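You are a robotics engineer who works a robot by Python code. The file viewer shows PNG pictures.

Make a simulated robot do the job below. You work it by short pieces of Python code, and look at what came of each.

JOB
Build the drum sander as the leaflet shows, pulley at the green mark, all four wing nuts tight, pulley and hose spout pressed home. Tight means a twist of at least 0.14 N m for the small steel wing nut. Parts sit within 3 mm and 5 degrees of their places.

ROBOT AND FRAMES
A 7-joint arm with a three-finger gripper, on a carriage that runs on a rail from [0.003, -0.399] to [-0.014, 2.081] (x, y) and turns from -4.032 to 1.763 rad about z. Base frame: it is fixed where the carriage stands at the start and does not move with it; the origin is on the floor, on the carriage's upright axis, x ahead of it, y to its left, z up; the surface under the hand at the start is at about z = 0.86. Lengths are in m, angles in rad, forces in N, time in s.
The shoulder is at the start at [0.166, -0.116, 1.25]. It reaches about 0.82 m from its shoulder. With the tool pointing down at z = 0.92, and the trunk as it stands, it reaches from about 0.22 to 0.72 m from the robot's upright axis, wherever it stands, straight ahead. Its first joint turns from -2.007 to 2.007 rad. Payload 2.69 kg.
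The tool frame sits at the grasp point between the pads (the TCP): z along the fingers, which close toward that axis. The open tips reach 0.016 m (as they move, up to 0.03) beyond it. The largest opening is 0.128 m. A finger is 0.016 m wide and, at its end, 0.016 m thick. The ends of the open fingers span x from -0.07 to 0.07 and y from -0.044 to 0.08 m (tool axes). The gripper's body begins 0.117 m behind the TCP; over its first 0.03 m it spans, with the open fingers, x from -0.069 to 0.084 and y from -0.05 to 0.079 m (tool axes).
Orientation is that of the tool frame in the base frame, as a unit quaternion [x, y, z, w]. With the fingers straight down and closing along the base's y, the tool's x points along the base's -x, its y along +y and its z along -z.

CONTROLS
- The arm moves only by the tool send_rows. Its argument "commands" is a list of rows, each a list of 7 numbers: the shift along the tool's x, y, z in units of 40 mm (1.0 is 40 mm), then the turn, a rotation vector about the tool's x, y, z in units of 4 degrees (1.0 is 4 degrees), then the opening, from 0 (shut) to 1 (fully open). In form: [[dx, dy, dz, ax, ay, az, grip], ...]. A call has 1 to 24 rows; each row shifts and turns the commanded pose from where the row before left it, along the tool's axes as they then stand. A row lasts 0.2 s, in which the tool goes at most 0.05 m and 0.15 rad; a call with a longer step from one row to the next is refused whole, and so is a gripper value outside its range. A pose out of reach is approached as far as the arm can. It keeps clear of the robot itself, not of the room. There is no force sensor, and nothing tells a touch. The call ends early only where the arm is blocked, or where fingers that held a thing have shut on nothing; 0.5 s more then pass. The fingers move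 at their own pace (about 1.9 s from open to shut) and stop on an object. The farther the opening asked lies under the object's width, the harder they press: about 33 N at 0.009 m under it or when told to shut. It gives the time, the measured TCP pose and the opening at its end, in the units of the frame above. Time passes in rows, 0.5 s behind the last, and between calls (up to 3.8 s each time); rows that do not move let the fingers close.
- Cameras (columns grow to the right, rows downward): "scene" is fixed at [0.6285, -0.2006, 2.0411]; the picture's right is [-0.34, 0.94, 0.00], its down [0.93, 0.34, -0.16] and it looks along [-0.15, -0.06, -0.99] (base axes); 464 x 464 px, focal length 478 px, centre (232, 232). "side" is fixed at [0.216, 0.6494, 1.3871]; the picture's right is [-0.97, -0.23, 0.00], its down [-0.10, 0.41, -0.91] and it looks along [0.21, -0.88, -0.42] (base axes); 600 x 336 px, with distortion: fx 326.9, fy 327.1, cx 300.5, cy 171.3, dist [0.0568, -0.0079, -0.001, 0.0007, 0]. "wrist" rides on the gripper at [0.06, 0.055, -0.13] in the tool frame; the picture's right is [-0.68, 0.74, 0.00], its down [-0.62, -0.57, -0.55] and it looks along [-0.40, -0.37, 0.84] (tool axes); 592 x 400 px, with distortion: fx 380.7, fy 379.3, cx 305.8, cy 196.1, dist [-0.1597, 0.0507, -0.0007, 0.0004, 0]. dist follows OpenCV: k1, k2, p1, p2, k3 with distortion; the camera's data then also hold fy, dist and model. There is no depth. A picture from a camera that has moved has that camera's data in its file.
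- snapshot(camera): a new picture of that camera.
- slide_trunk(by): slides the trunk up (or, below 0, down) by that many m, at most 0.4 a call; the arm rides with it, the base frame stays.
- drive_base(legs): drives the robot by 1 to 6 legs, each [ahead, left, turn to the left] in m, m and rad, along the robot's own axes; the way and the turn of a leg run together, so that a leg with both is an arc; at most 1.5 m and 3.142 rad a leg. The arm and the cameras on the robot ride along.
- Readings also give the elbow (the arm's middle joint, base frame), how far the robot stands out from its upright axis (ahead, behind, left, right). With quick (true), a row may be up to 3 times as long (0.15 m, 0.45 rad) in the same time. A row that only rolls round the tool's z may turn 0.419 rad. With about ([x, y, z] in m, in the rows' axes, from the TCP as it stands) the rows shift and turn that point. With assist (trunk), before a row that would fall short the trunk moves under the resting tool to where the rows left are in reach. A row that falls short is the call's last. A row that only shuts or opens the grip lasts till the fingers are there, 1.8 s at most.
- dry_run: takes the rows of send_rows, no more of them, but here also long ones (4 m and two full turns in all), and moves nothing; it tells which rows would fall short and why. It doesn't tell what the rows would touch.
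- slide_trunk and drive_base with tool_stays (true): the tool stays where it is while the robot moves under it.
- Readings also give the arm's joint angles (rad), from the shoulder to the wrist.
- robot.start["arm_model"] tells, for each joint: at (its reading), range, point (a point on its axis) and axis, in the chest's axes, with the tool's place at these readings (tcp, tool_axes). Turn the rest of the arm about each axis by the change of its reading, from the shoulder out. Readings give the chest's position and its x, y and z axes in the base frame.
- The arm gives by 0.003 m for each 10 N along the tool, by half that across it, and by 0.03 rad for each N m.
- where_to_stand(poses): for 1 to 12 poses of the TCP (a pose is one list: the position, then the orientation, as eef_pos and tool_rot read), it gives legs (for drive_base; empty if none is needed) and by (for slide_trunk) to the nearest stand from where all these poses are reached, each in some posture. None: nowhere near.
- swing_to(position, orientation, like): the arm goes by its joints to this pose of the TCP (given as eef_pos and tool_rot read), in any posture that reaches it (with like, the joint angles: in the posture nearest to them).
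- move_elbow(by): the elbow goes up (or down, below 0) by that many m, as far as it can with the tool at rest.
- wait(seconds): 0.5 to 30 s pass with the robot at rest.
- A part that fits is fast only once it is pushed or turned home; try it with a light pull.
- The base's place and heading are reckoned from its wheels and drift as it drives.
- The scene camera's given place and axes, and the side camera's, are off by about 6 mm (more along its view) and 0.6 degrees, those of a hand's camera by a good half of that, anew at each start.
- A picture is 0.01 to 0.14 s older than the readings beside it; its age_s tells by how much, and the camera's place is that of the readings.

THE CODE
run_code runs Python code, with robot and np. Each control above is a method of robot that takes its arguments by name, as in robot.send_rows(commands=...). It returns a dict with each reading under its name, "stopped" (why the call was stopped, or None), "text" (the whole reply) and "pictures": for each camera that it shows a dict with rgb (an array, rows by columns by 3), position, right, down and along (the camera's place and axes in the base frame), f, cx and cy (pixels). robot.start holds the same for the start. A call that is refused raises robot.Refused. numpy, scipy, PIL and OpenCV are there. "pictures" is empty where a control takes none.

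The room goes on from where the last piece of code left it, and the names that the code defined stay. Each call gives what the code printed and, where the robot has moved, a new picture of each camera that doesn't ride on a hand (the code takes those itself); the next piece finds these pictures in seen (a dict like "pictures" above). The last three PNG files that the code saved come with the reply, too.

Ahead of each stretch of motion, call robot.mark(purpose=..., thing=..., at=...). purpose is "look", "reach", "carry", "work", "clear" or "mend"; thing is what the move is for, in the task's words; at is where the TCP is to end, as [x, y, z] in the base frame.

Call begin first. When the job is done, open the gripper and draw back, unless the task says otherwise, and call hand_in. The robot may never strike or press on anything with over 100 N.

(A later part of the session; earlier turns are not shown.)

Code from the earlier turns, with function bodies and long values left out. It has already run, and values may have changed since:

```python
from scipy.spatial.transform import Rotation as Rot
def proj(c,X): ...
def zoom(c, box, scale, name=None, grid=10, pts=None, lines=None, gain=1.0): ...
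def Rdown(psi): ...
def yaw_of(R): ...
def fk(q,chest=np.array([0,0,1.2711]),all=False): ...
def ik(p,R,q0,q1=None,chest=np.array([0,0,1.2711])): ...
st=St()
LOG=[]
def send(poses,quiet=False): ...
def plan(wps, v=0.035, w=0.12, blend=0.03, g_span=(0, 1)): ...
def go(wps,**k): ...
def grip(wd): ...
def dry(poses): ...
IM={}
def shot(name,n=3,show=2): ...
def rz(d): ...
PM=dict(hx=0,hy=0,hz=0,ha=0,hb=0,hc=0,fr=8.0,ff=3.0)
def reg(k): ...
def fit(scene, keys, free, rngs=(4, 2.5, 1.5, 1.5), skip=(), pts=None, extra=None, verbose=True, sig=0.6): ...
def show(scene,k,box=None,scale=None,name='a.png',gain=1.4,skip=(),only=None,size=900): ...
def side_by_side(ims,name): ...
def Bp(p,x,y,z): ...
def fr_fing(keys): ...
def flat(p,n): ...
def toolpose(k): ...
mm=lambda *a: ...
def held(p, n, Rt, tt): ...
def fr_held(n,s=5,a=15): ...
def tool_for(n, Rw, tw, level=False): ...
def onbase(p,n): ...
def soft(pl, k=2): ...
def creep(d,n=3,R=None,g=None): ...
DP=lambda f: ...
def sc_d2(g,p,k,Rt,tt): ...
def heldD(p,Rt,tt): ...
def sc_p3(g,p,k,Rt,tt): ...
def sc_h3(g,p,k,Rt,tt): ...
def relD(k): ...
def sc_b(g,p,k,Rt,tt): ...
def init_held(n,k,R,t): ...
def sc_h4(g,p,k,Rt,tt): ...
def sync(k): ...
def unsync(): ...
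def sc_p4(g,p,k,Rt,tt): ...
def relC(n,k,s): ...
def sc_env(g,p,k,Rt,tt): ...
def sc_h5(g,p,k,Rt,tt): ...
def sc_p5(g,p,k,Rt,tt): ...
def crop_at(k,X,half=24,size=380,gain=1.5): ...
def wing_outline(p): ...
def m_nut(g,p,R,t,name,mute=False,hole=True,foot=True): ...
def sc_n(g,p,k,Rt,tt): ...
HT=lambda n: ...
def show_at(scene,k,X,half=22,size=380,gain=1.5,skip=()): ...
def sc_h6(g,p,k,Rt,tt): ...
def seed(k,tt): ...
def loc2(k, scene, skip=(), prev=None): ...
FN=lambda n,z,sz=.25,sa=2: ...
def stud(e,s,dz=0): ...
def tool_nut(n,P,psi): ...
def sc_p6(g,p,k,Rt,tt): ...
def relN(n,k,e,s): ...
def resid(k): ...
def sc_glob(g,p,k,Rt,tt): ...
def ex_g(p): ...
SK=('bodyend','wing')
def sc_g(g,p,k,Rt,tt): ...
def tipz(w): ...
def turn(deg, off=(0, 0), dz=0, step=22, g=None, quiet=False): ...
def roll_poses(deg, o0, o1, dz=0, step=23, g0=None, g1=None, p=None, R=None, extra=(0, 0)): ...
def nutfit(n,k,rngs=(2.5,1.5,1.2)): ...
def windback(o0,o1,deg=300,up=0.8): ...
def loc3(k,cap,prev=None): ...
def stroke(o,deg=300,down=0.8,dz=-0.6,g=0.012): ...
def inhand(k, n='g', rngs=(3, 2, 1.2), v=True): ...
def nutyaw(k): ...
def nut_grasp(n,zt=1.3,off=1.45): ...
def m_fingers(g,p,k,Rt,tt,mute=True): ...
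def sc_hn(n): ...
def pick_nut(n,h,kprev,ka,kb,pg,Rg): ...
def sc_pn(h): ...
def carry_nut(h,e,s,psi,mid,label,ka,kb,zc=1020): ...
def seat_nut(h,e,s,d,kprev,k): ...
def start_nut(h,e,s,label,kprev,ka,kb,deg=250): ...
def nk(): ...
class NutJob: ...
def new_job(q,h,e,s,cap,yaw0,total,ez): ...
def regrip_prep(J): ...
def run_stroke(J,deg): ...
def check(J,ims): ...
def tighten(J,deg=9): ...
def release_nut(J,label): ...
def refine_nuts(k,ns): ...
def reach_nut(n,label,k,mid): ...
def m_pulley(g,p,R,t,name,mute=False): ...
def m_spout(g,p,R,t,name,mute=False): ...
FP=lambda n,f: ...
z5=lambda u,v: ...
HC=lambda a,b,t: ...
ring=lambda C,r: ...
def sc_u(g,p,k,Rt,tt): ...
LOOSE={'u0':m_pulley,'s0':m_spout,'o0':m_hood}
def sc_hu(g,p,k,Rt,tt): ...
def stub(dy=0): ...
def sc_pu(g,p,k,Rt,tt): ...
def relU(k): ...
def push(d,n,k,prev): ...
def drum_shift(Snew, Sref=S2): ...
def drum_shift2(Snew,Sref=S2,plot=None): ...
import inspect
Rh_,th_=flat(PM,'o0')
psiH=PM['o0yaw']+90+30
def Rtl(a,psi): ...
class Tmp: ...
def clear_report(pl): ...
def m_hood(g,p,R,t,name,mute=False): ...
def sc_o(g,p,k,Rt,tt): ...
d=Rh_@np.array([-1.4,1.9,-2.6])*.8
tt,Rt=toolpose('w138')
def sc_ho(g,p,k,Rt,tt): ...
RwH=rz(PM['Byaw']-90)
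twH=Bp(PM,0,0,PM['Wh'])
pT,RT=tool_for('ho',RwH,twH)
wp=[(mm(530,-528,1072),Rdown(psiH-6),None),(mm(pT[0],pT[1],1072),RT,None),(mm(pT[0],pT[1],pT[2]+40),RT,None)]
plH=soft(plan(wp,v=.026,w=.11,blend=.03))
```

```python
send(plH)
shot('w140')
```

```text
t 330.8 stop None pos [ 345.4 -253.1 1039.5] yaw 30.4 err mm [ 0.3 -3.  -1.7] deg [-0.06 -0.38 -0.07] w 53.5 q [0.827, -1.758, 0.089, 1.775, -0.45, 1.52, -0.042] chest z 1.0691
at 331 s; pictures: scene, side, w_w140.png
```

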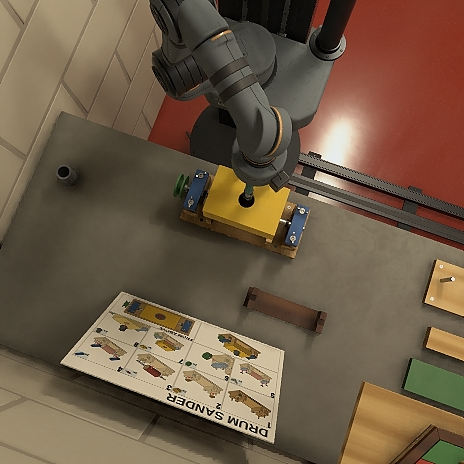

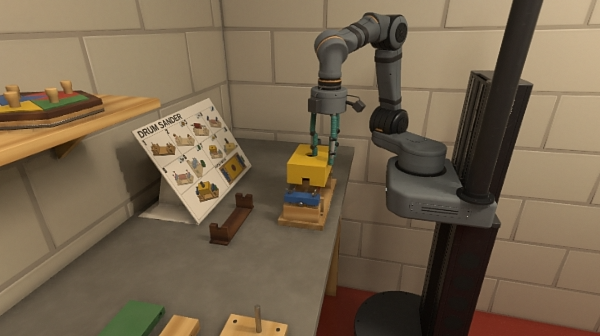

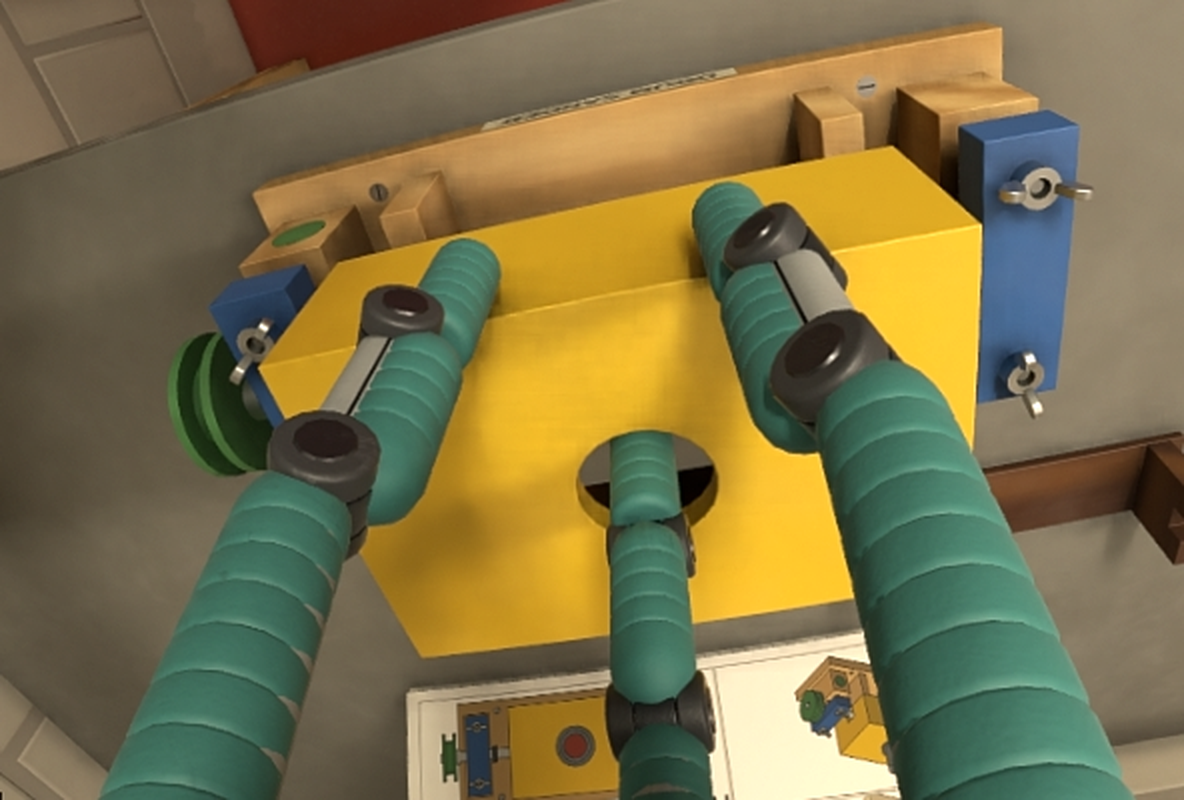

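```python
print({k:round(v,2) for k,v in PM.items() if k.startswith('p3') or (k[0] in 'ud' and '.' not in k)})
def m_pul_occ(g,p):
    g.frame(rz(p['Byaw']),[p['Bx'],p['By'],p['zt']],'pul',True); g.ocyl((0,-155,72.3),(0,-173,72.3),29.5)
def sc_gh(g,p,k,Rt,tt):
    sc_g(g,p,k,Rt,tt); m_pul_occ(g,p); m_hood(g,p,*held(p,'ho',Rt,tt),'ho')
def relH(k,prev=None,pic=True):
    loc2(k,sc_gh,skip=SK+('ho.',),prev=prev)
    fit(sc_gh,[k],{**fr_held('ho',3,4)},rngs=(4,2.5,1.5,1.2),verbose=('ho',),skip=SK)
    tt,Rt=toolpose(k); Rw,tw=held(PM,'ho',Rt,tt)
    e=rz(PM['Byaw']).T@(tw-twH); a=np.degrees(Rot.from_matrix(Rw@RwH.T).as_rotvec())
    print('hood off seat',np.round(e,2),'deg',np.round(a,2))
    if pic: show(sc_gh,k,(70,0,570,340),2.6,'a.png',gain=1.2)
    return e,a
e,a=relH('w140')
```

```text
{'dR': 35.0, 'dL': 64.0, 'ds': 6.01, 'dE1': 144.92, 'dE2': 173.9, 'dC': 103.5, 'dct': 3.48, 'dcr': 9.87, 'dS': 151.13, 'dSt': 3.08, 'dSr': 8.96, 'd0x': 581.73, 'd0y': -78.67, 'd0z': 903.87, 'd0a': 0, 'd0c': 0.43, 'dsr': 6.31, 'p3x': -0.38, 'p3y': -0.94, 'p3z': 72.51, 'p3a': 0.14, 'p3b': 0, 'p3c': 0.01, 'uR': 28.9, 'uh': 18.02, 'ur': 6.21, 'uf': 4.03, 'ug': 22, 'u0x': 381.61, 'u0y': -544.38, 'u0yaw': 0}
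n 544 med 0.26 w140 tool [ 344.57 -252.77 1039.49] yaw 30.42 | -cmd [-0.54 -2.71 -1.67] [ 0.1  -0.37 -0.03] | -read [-0.83  0.33 -0.01] [0.17 0.01 0.04] | w 53.5 r 34.34 34.34 34.46 tip 29.76
w140:n768/0.24px
hox=39.98(0.07)  hoy=-23.85(0.07)  hoz=-78.58(0.09)  hoa=0.22(0.09)  hob=-0.50(0.08)  hoc=-119.97(0.06)
hood off seat [-0.24 -2.49 38.67] deg [ 0.31 -0.51  0.09]
at 331 s; pictures: a.png
```

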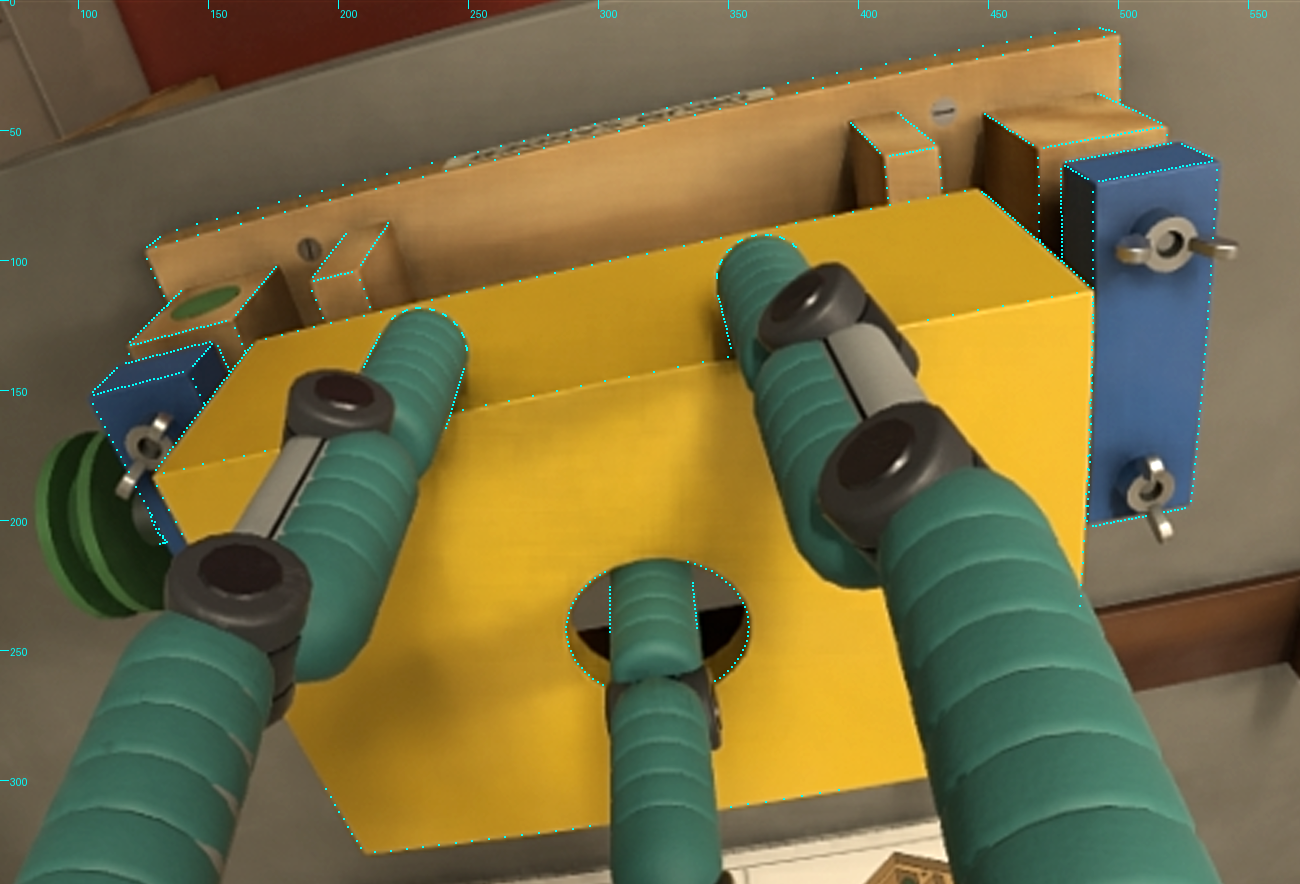

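```python
def adj(n,d,ang=(0,0,0),rows=4):
    # move the held part n by d (mm) and turn it by ang (deg) about its own origin
    p0=st.cp*1000; Rw,tw=held(PM,n,st.cR,p0); dR=Rot.from_rotvec(np.radians(ang)).as_matrix()
    p1=tw+np.array(d)+dR@(p0-tw)
    return creep(p1-p0,rows,dR@st.cR)
adj('ho',(.1,2.0,-23.0),(-.2,.3,0),6)
shot('w141',show=0); e,a=relH('w141','w140')
```

```text
t 332.2 stop None pos [ 345.  -249.3 1017.1] yaw 30.5 err mm [-0.6 -1.5 -1.3] deg [ 0.02 -0.24  0.04] w 53.5 q [0.92, -1.843, 0.164, 1.766, -0.417, 1.445, -0.023] chest z 1.0688
n 560 med 0.25 w141 tool [ 343.86 -249.29 1017.88] yaw 30.49 | -cmd [-1.77 -1.5  -0.52] [ 0.16 -0.36  0.04] | -read [-1.14  0.01  0.78] [ 0.15 -0.12 -0.  ] | w 53.5 r 34.36 34.36 34.48 tip 29.75
w141:n781/0.25px
hox=39.98(0.07)  hoy=-23.82(0.07)  hoz=-78.55(0.08)  hoa=0.22(0.08)  hob=-0.48(0.08)  hoc=-119.97(0.05)
hood off seat [-1.38  0.89 16.84] deg [ 0.16 -0.18  0.15]
at 332 s; pictures: scene, side, a.png
```

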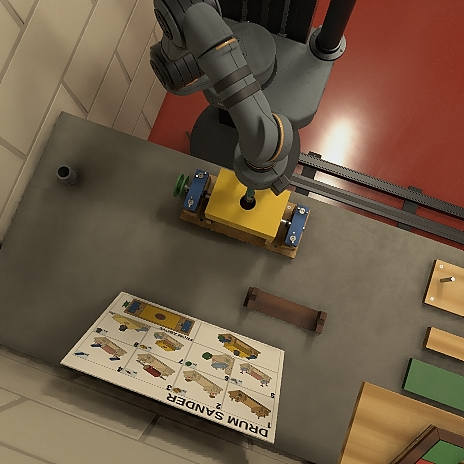

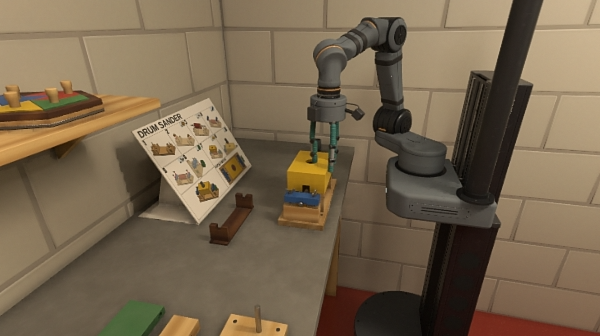

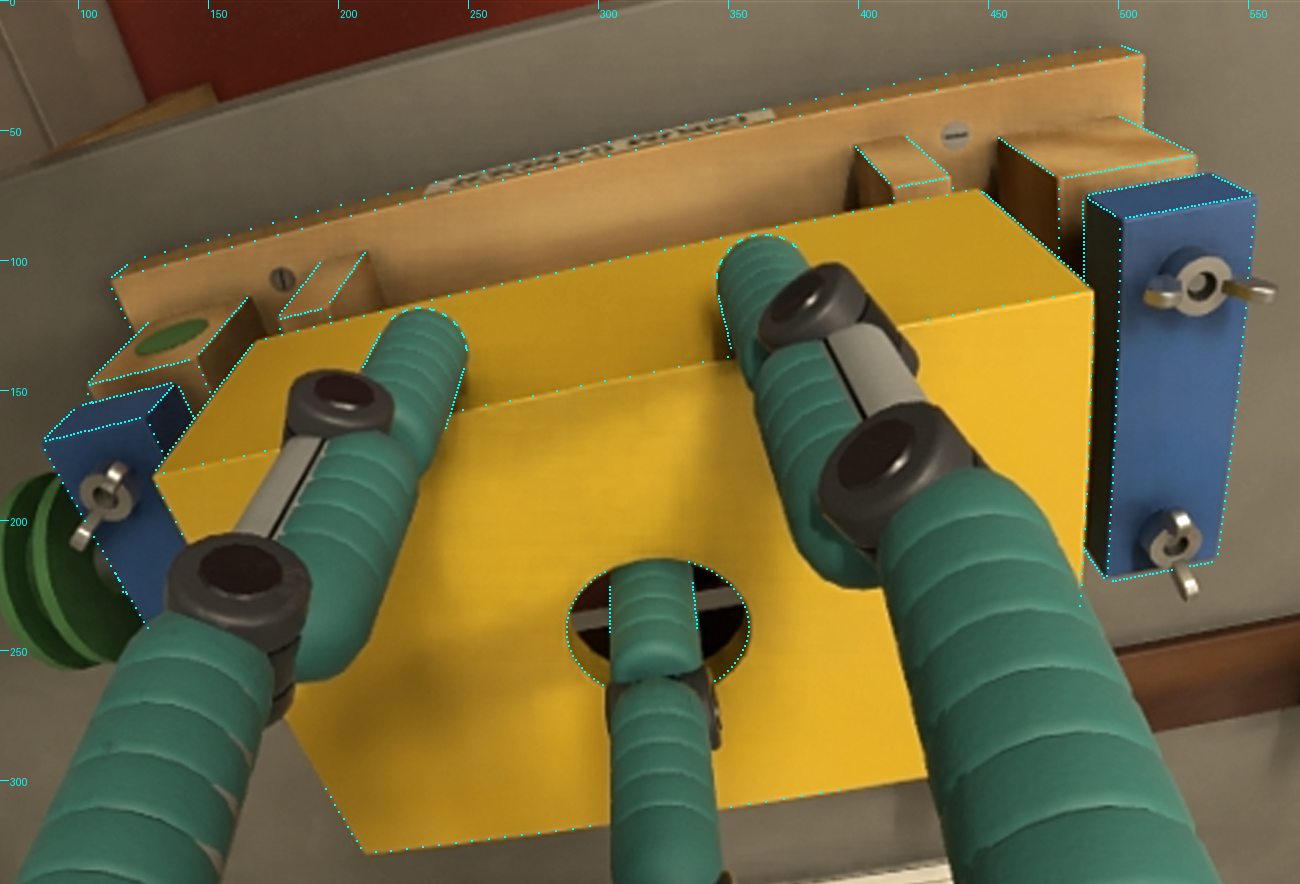

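```python
adj('ho',(.9,-.6,-4.0),(0,0,-.08),3)
shot('w142',show=0); e,a=relH('w142','w141')
```

```text
t 332.8 stop None pos [ 344.4 -250.6 1013.3] yaw 30.5 err mm [-2.1 -2.3 -1.1] deg [-0.12 -0.16  0.12] w 53.5 q [0.927, -1.847, 0.169, 1.778, -0.408, 1.422, -0.019] chest z 1.0688
n 607 med 0.25 w142 tool [ 344.3  -250.42 1013.04] yaw 30.49 | -cmd [-2.23 -2.1  -1.36] [ 0.12 -0.28  0.13] | -read [-0.1   0.18 -0.26] [ 0.24 -0.12  0.  ] | w 53.5 r 34.36 34.36 34.46 tip 29.75
w142:n828/0.25px
hox=39.97(0.07)  hoy=-23.81(0.07)  hoz=-78.55(0.08)  hoa=0.21(0.08)  hob=-0.47(0.08)  hoc=-119.98(0.05)
hood off seat [-1.07 -0.3  11.94] deg [ 0.1  -0.1   0.15]
at 333 s; pictures: scene, side, a.png
```

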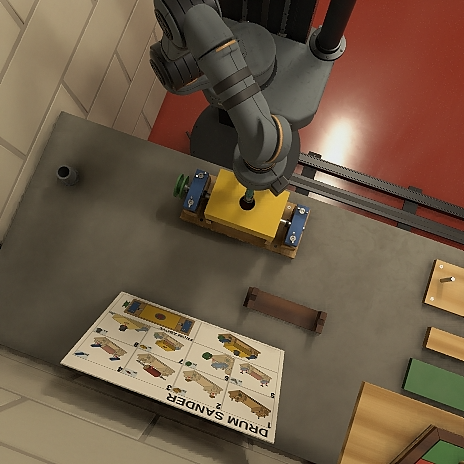

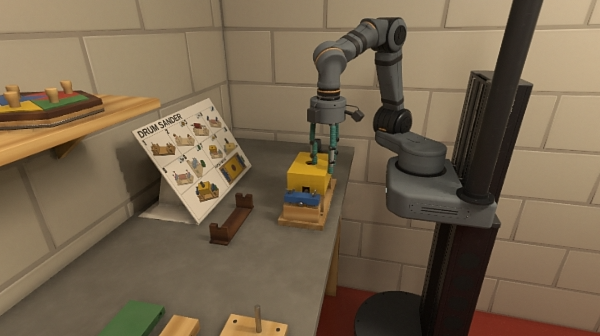

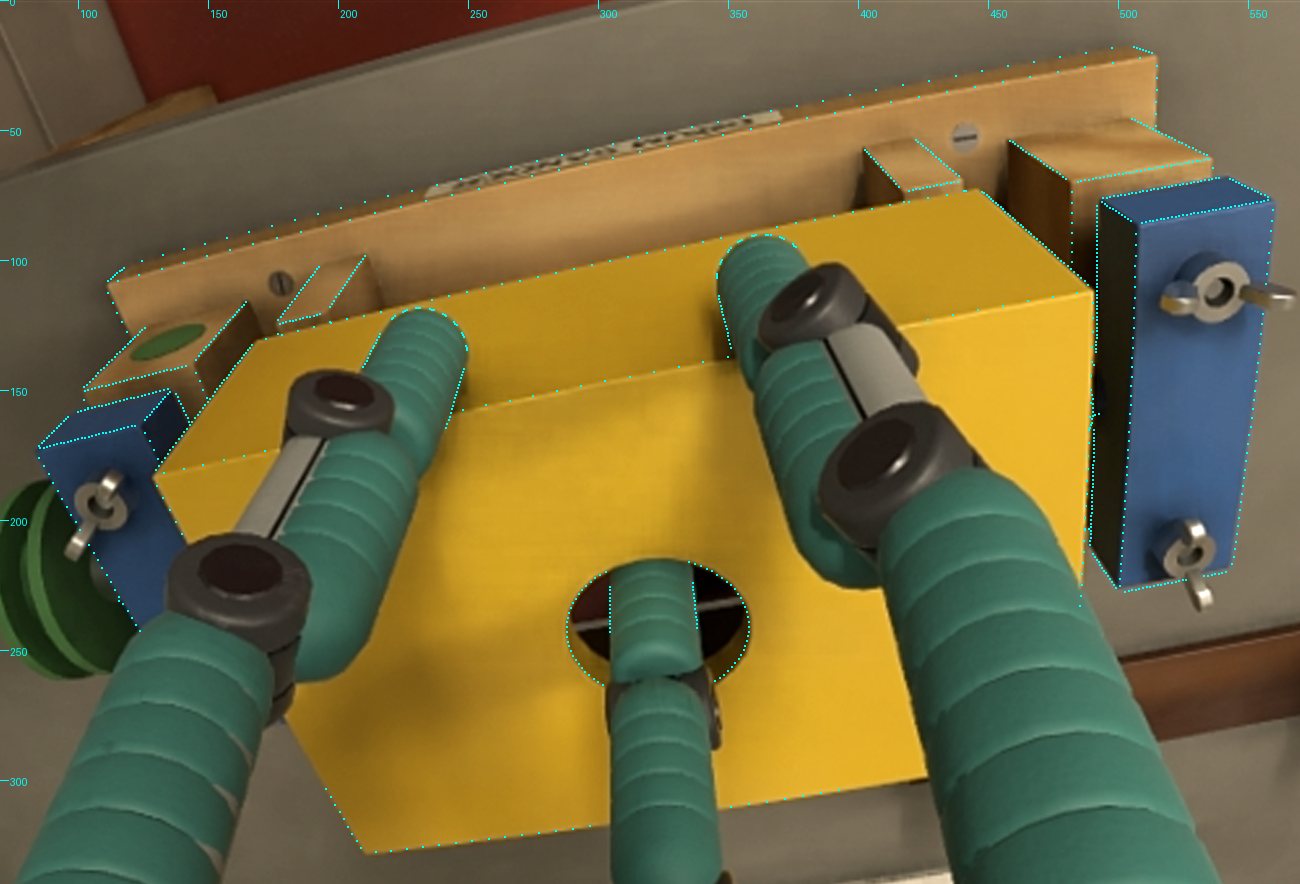

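```python
p0=st.cp.copy()
send([(p0+mm(*d),st.cR,st.g) for d in [(.8,.15,-.2),(.9,.15,-1.2),(.9,.15,-3),(.9,.15,-4.5),(.9,.15,-5)]])
shot('w143',show=0); e,a=relH('w143','w142')
```

```text
t 333.9 stop None pos [ 346.8 -250.4 1008.3] yaw 30.5 err mm [-0.6 -2.2 -1.1] deg [ 0.02 -0.24  0.12] w 53.5 q [0.93, -1.847, 0.178, 1.785, -0.401, 1.405, -0.016] chest z 1.0688
n 623 med 0.26 w143 tool [ 345.57 -250.34 1009.47] yaw 30.53 | -cmd [-1.86 -2.17  0.07] [ 0.2  -0.33  0.16] | -read [-1.23  0.06  1.17] [ 0.18 -0.09  0.04] | w 53.5 r 34.34 34.37 34.47 tip 29.75
w143:n843/0.25px
hox=39.97(0.07)  hoy=-23.82(0.07)  hoz=-78.55(0.08)  hoa=0.20(0.08)  hob=-0.47(0.08)  hoc=-119.98(0.05)
hood off seat [ 0.28 -0.1   8.4 ] deg [ 0.18 -0.15  0.18]
at 334 s; pictures: scene, side, a.png
```

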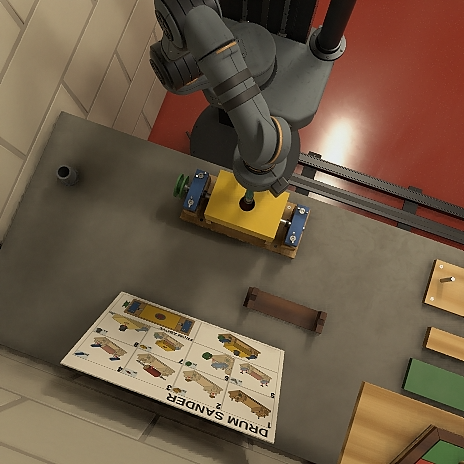

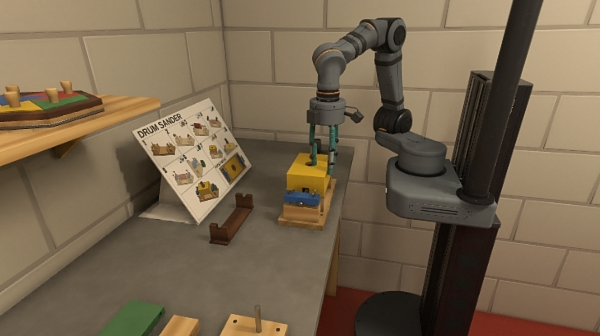

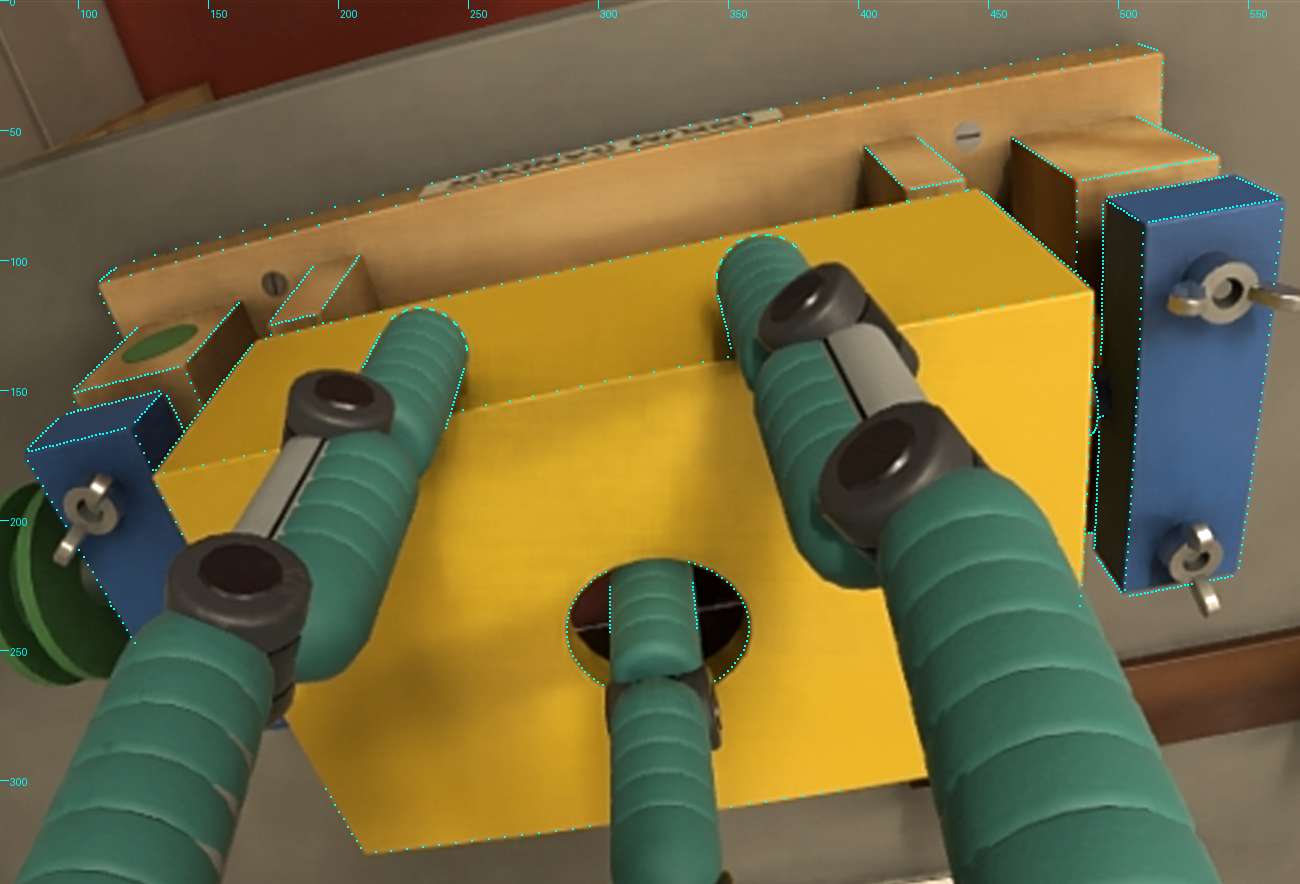

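```python
creep((0,0,-9.2),5)
shot('w144',show=0); e,a=relH('w144','w143')
```

```text
t 335.2 stop None pos [ 345.9 -250.2 1001.7] yaw 30.4 err mm [-1.5 -2.   1.5] deg [ 0.08 -0.46  0.01] w 53.5 q [0.941, -1.857, 0.188, 1.808, -0.386, 1.358, 0.003] chest z 1.0689
n 648 med 0.26 w144 tool [ 345.28 -249.98 1000.89] yaw 30.45 | -cmd [-2.15 -1.81  0.69] [ 0.28 -0.55  0.08] | -read [-0.62  0.22 -0.81] [ 0.21 -0.09  0.07] | w 53.5 r 34.34 34.37 34.45 tip 29.76
w144:n869/0.25px
hox=39.99(0.07)  hoy=-23.83(0.07)  hoz=-78.56(0.08)  hoa=0.21(0.08)  hob=-0.48(0.08)  hoc=-119.98(0.05)
hood off seat [ 0.32  0.31 -0.  ] deg [ 0.27 -0.38  0.1 ]
at 335 s; pictures: scene, side, a.png
```

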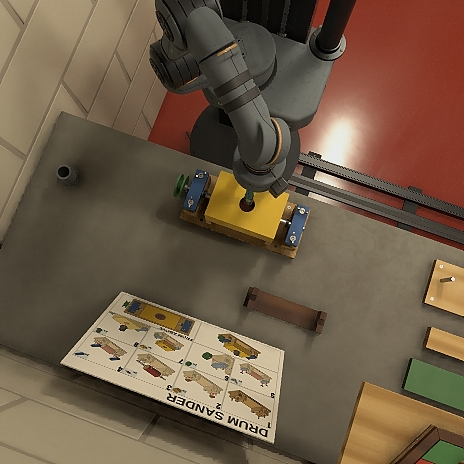

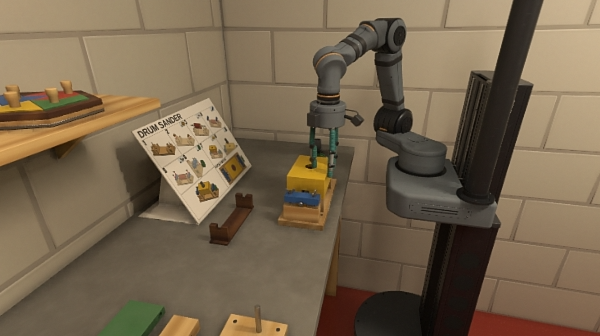

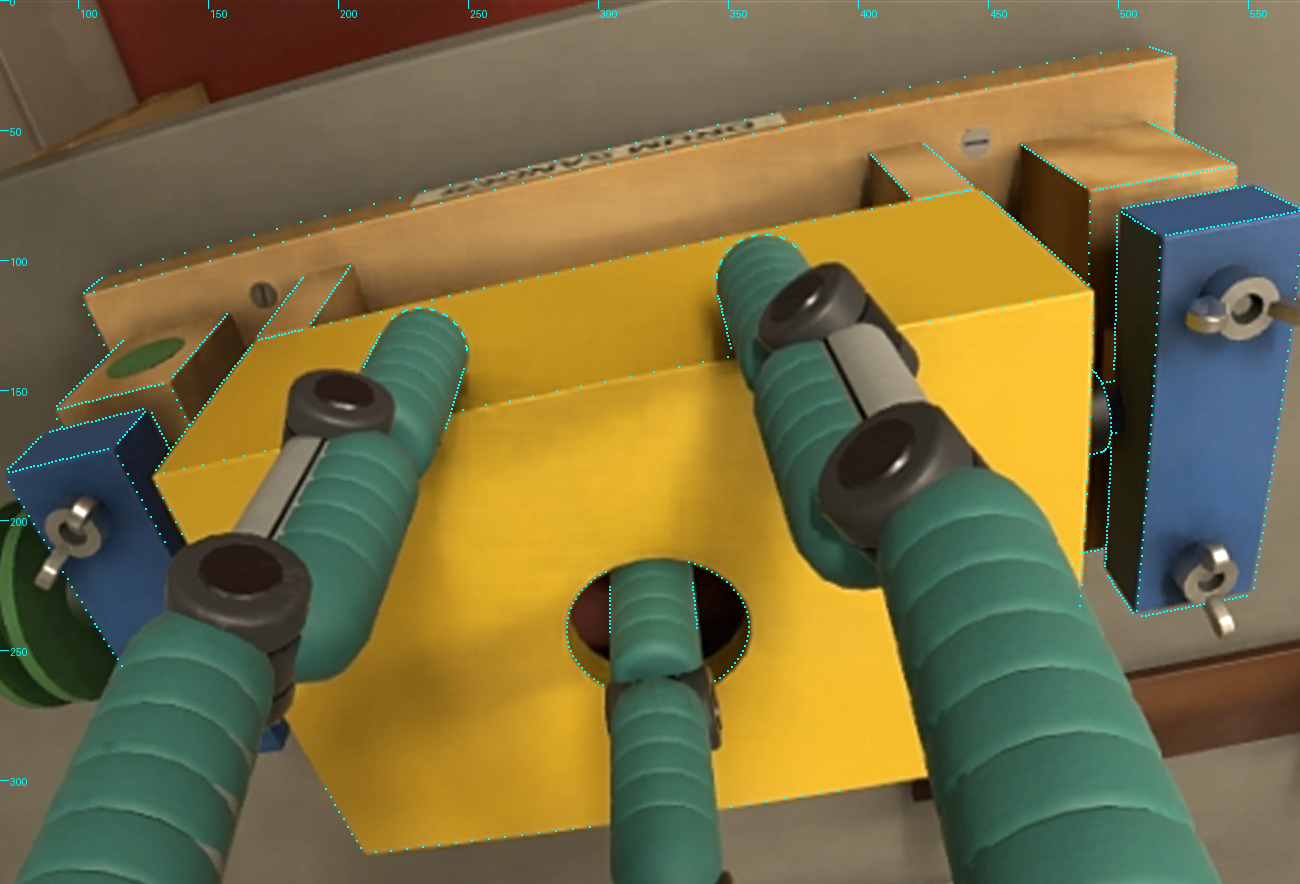

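```python
robot.mark(purpose='clear',thing='hood',at=list(st.cp+mm(0,0,34)))
grip(.066)
go([(st.cp+mm(0,0,34),None,None)],v=.02)
shot('w145',show=0)
PM.update({'p7x':0.,'p7y':0.,'p7z':PM['Wh'],'p7a':0.,'p7b':0.,'p7c':-90.})
def sc_k(g,p,k,Rt,tt):
    sc_u(g,p,k,Rt,tt); m_pul_occ(g,p); m_hood(g,p,*onbase(p,'p7'),'p7')
loc2('w145',sc_k,skip=SK+('p7.',),prev='w144')
fit(sc_k,['w145'],{'p7'+q:2 for q in 'xyzabc'},verbose=('p7',),skip=SK); print(PM['Wh'])
show(sc_k,'w145',(70,0,570,340),2.6,'a.png',gain=1.2)
for p,R,g,r in LOG[-15:]: print(np.round(p*1000,1),r['elbow'],r['joint angles'])
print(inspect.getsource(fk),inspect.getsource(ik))
```

```text
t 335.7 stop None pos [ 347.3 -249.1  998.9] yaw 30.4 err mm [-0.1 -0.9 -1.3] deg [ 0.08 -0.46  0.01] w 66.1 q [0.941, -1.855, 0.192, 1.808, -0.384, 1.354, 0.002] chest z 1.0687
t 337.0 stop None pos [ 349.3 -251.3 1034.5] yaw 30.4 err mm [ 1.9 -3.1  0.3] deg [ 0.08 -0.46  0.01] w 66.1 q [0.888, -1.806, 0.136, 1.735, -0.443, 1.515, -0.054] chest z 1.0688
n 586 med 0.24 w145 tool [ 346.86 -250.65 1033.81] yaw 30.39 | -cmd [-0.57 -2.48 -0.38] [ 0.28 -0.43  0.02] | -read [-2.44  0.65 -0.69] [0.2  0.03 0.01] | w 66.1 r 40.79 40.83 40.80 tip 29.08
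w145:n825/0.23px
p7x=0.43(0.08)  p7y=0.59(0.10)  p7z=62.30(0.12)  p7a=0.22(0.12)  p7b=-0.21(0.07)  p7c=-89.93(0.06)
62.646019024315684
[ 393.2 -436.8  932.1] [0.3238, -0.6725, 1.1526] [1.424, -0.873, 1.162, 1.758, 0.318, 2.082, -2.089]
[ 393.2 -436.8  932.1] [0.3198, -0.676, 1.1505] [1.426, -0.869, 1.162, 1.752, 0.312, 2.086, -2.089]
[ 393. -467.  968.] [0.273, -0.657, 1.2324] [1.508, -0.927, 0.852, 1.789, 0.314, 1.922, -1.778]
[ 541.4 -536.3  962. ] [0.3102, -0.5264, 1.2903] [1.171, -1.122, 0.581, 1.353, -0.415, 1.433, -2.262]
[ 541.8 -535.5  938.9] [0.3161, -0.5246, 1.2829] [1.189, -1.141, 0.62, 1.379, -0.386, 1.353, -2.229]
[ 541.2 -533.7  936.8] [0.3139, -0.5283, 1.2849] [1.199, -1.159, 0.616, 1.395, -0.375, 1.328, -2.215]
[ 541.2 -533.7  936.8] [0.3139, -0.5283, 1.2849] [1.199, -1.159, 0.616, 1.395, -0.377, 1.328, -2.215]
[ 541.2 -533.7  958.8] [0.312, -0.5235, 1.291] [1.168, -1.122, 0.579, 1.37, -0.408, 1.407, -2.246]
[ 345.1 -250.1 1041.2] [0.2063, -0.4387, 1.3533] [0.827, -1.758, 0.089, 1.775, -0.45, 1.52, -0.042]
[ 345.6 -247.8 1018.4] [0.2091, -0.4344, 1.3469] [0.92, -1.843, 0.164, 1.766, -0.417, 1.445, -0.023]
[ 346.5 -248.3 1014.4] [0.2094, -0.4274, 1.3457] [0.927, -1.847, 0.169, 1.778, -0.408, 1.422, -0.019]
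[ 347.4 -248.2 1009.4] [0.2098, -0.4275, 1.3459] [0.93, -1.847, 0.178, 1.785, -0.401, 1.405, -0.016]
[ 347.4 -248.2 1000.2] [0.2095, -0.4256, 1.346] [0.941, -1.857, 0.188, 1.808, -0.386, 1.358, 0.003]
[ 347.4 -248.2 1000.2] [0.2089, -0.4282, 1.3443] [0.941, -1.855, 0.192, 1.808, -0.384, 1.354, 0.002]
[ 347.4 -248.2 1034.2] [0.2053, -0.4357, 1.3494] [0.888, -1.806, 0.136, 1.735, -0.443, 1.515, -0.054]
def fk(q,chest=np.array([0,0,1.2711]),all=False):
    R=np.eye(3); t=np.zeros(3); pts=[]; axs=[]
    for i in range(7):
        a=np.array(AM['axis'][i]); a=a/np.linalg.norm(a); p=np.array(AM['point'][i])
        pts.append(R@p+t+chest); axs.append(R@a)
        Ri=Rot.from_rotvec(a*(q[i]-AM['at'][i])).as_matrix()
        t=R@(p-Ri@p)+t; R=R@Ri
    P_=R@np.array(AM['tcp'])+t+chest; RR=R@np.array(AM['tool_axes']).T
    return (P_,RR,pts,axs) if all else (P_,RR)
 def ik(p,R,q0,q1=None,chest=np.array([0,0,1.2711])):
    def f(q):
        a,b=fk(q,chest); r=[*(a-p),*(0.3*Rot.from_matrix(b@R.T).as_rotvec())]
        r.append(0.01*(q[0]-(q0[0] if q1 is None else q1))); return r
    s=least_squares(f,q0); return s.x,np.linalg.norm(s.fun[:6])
at 337 s; pictures: scene, side, a.png
```

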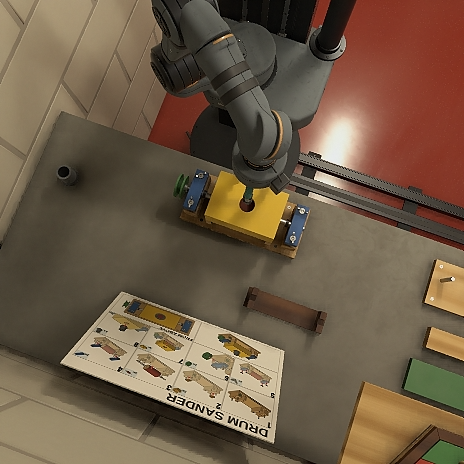

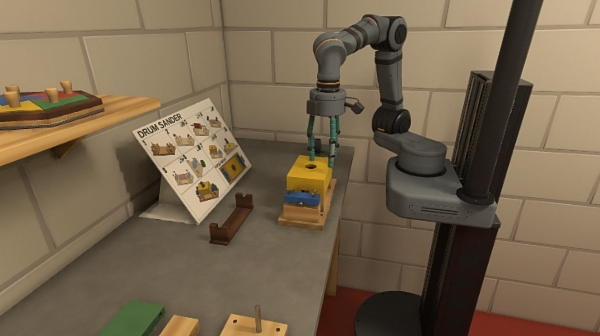

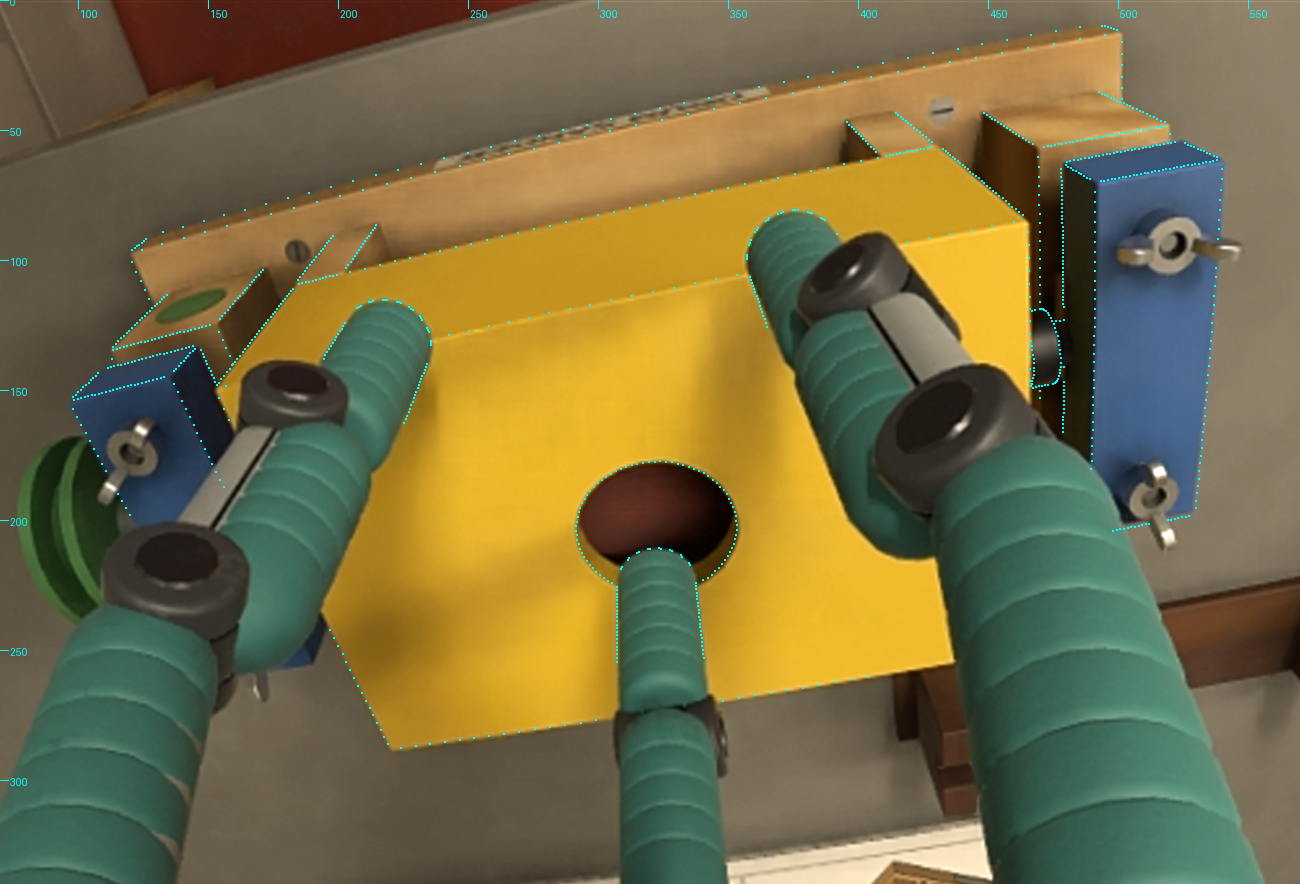

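```python
def simq(q,pl,chest):
    q=np.array(q,float); out=[]
    for p,R,g in pl:
        for it in range(8):
            a,b,pts,axs=fk(q,chest,True)
            J=np.array([[*np.cross(ax,a-pt),*ax] for pt,ax in zip(pts,axs)]).T
            e=np.array([*(p-a),*Rot.from_matrix(R@b.T).as_rotvec()])
            q=q+.6*np.linalg.pinv(J)@e
        out.append((q.copy(),np.array(fk(q,chest,True)[2])))
    return out
ch=np.array(st.last['chest position'])
o=simq([1.168,-1.122,0.579,1.37,-0.408,1.407,-2.246],plH,ch); print('check',np.round(o[-1][0],2),np.round(o[-1][1][3],3))
psiS=30.4; pS=np.array([PM['s0x'],PM['s0y']])
wp=[(mm(360,-300,1040),Rdown(psiS),.062),(mm(pS[0],pS[1]+8,1000),None,.056),(mm(pS[0],pS[1]+2,962),None,.056)]
plS=soft(plan(wp,v=.033,w=.11,blend=.03))
for (p,R,g),(q,pts) in zip(plS,simq(st.last['joint angles'],plS,ch)): print(np.round(p*1000),np.round(q,2),'y of joints',np.round(pts[:,1]*1000))
r=dry(plS+[(mm(pS[0],pS[1],908),Rdown(psiS),.4)])
ks=[]
for k,c in IM.items():
    if not k.startswith('w') or 'position' not in c: continue
    v=mm(454,-701,885)-np.array(c['position']); d=v@np.array(c['along']); u=proj(c,mm(454,-701,885))
    if d/np.linalg.norm(v)>.72 and 10<u[0]<582 and 10<u[1]<390: ks.append((round(float(d),2),k,np.round(u)))
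print(sorted(ks,key=lambda t:t[0])[:10])
```

```text
check [ 0.87 -1.8   0.12  1.72 -0.46  1.55 -0.06] [ 0.206 -0.436  1.35 ]
[ 350. -261. 1036.] [ 0.9  -1.79  0.12  1.74 -0.45  1.53 -0.09] y of joints [-371. -494. -494. -440. -377. -259. -259.]
[ 357. -286. 1038.] [ 0.95 -1.76  0.09  1.77 -0.45  1.52 -0.16] y of joints [-371. -499. -499. -454. -395. -285. -285.]
[ 364. -317. 1038.] [ 1.01 -1.72  0.06  1.8  -0.44  1.51 -0.26] y of joints [-371. -504. -504. -469. -416. -317. -317.]
[ 372. -348. 1035.] [ 1.07 -1.67  0.05  1.83 -0.43  1.49 -0.36] y of joints [-371. -509. -509. -480. -434. -348. -348.]
[ 379. -380. 1032.] [ 1.13 -1.62  0.05  1.85 -0.43  1.47 -0.46] y of joints [-371. -513. -513. -489. -451. -380. -380.]
[ 387. -411. 1029.] [ 1.18 -1.56  0.06  1.85 -0.42  1.46 -0.57] y of joints [-371. -516. -516. -497. -466. -411. -411.]
[ 394. -442. 1026.] [ 1.23 -1.49  0.08  1.84 -0.42  1.45 -0.68] y of joints [-371. -519. -519. -503. -482. -442. -442.]
[ 402. -474. 1022.] [ 1.27 -1.43  0.1   1.82 -0.41  1.44 -0.78] y of joints [-371. -521. -521. -510. -497. -474. -474.]
[ 409. -505. 1019.] [ 1.3  -1.36  0.14  1.79 -0.41  1.43 -0.88] y of joints [-371. -522. -522. -518. -513. -505. -505.]
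[ 417. -536. 1016.] [ 1.33 -1.29  0.18  1.75 -0.41  1.43 -0.98] y of joints [-371. -523. -523. -527. -530. -536. -536.]
[ 424. -568. 1013.] [ 1.35 -1.22  0.23  1.7  -0.41  1.44 -1.08] y of joints [-371. -524. -524. -537. -548. -568. -568.]
[ 432. -599. 1010.] [ 1.37 -1.15  0.28  1.63 -0.42  1.45 -1.17] y of joints [-371. -525. -525. -549. -567. -599. -599.]
[ 439. -630. 1006.] [ 1.37 -1.07  0.34  1.56 -0.43  1.48 -1.25] y of joints [-371. -525. -525. -562. -586. -630. -630.]
[ 447. -662. 1003.] [ 1.37 -1.    0.4   1.47 -0.44  1.5  -1.34] y of joints [-371. -525. -525. -577. -607. -662. -662.]
[ 453. -689.  996.] [ 1.36 -0.93  0.46  1.4  -0.44  1.52 -1.41] y of joints [-371. -524. -524. -591. -626. -689. -689.]
[ 454. -697.  975.] [ 1.38 -0.94  0.51  1.42 -0.41  1.44 -1.39] y of joints [-371. -525. -525. -598. -633. -697. -697.]
[ 454. -699.  966.] [ 1.39 -0.95  0.52  1.43 -0.4   1.41 -1.38] y of joints [-371. -525. -525. -600. -635. -699. -699.]
[ 454. -699.  963.] [ 1.4  -0.95  0.52  1.44 -0.4   1.39 -1.37] y of joints [-371. -525. -525. -600. -636. -699. -699.]
[ 454. -699.  962.] [ 1.4  -0.95  0.53  1.44 -0.39  1.39 -1.37] y of joints [-371. -525. -525. -601. -636. -699. -699.]
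every row is in reach
[(0.24, 'w91', array([207., 381.])), (0.24, 'w92', array([207., 381.])), (0.32, 'w16', array([ 32., 328.])), (0.32, 'w17', array([ 32., 328.])), (0.32, 'w19', array([ 30., 329.])), (0.32, 'w20', array([ 28., 331.])), (0.32, 'w21', array([ 27., 332.])), (0.33, 'w14', array([ 43., 326.])), (0.33, 'w15', array([ 42., 333.])), (0.33, 'w18', array([ 34., 331.]))]
at 337 s; pictures: scene, side
```

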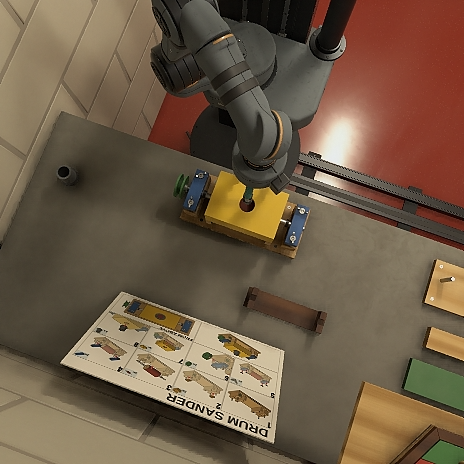

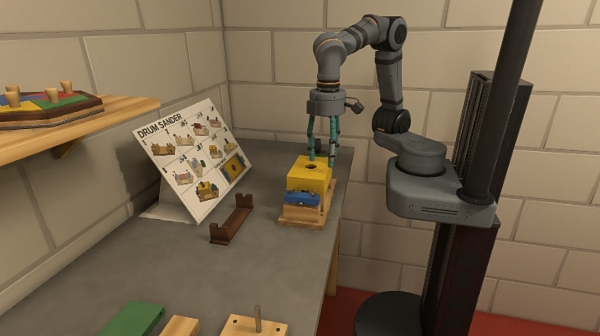

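```python
robot.mark(purpose='reach',thing='hose spout',at=[pS[0]/1000,pS[1]/1000,0.908])
send(plS)
shot('w146')
a=zoom(IM['w91'],(160,330,260,400),8,gain=2.2); b=zoom(IM['w16'],(0,290,80,360),8,gain=2.2); side_by_side([a,b],'a.png')
```

```text
t 341.0 stop None pos [ 455.3 -699.7  962.2] yaw 30.7 err mm [ 1.1 -0.4  0.2] deg [-0.02 -0.36  0.34] w 55.5 q [1.4, -0.956, 0.525, 1.45, -0.387, 1.37, -1.367] chest z 1.0698
at 341 s; pictures: scene, side, w_w146.png, a.png
```

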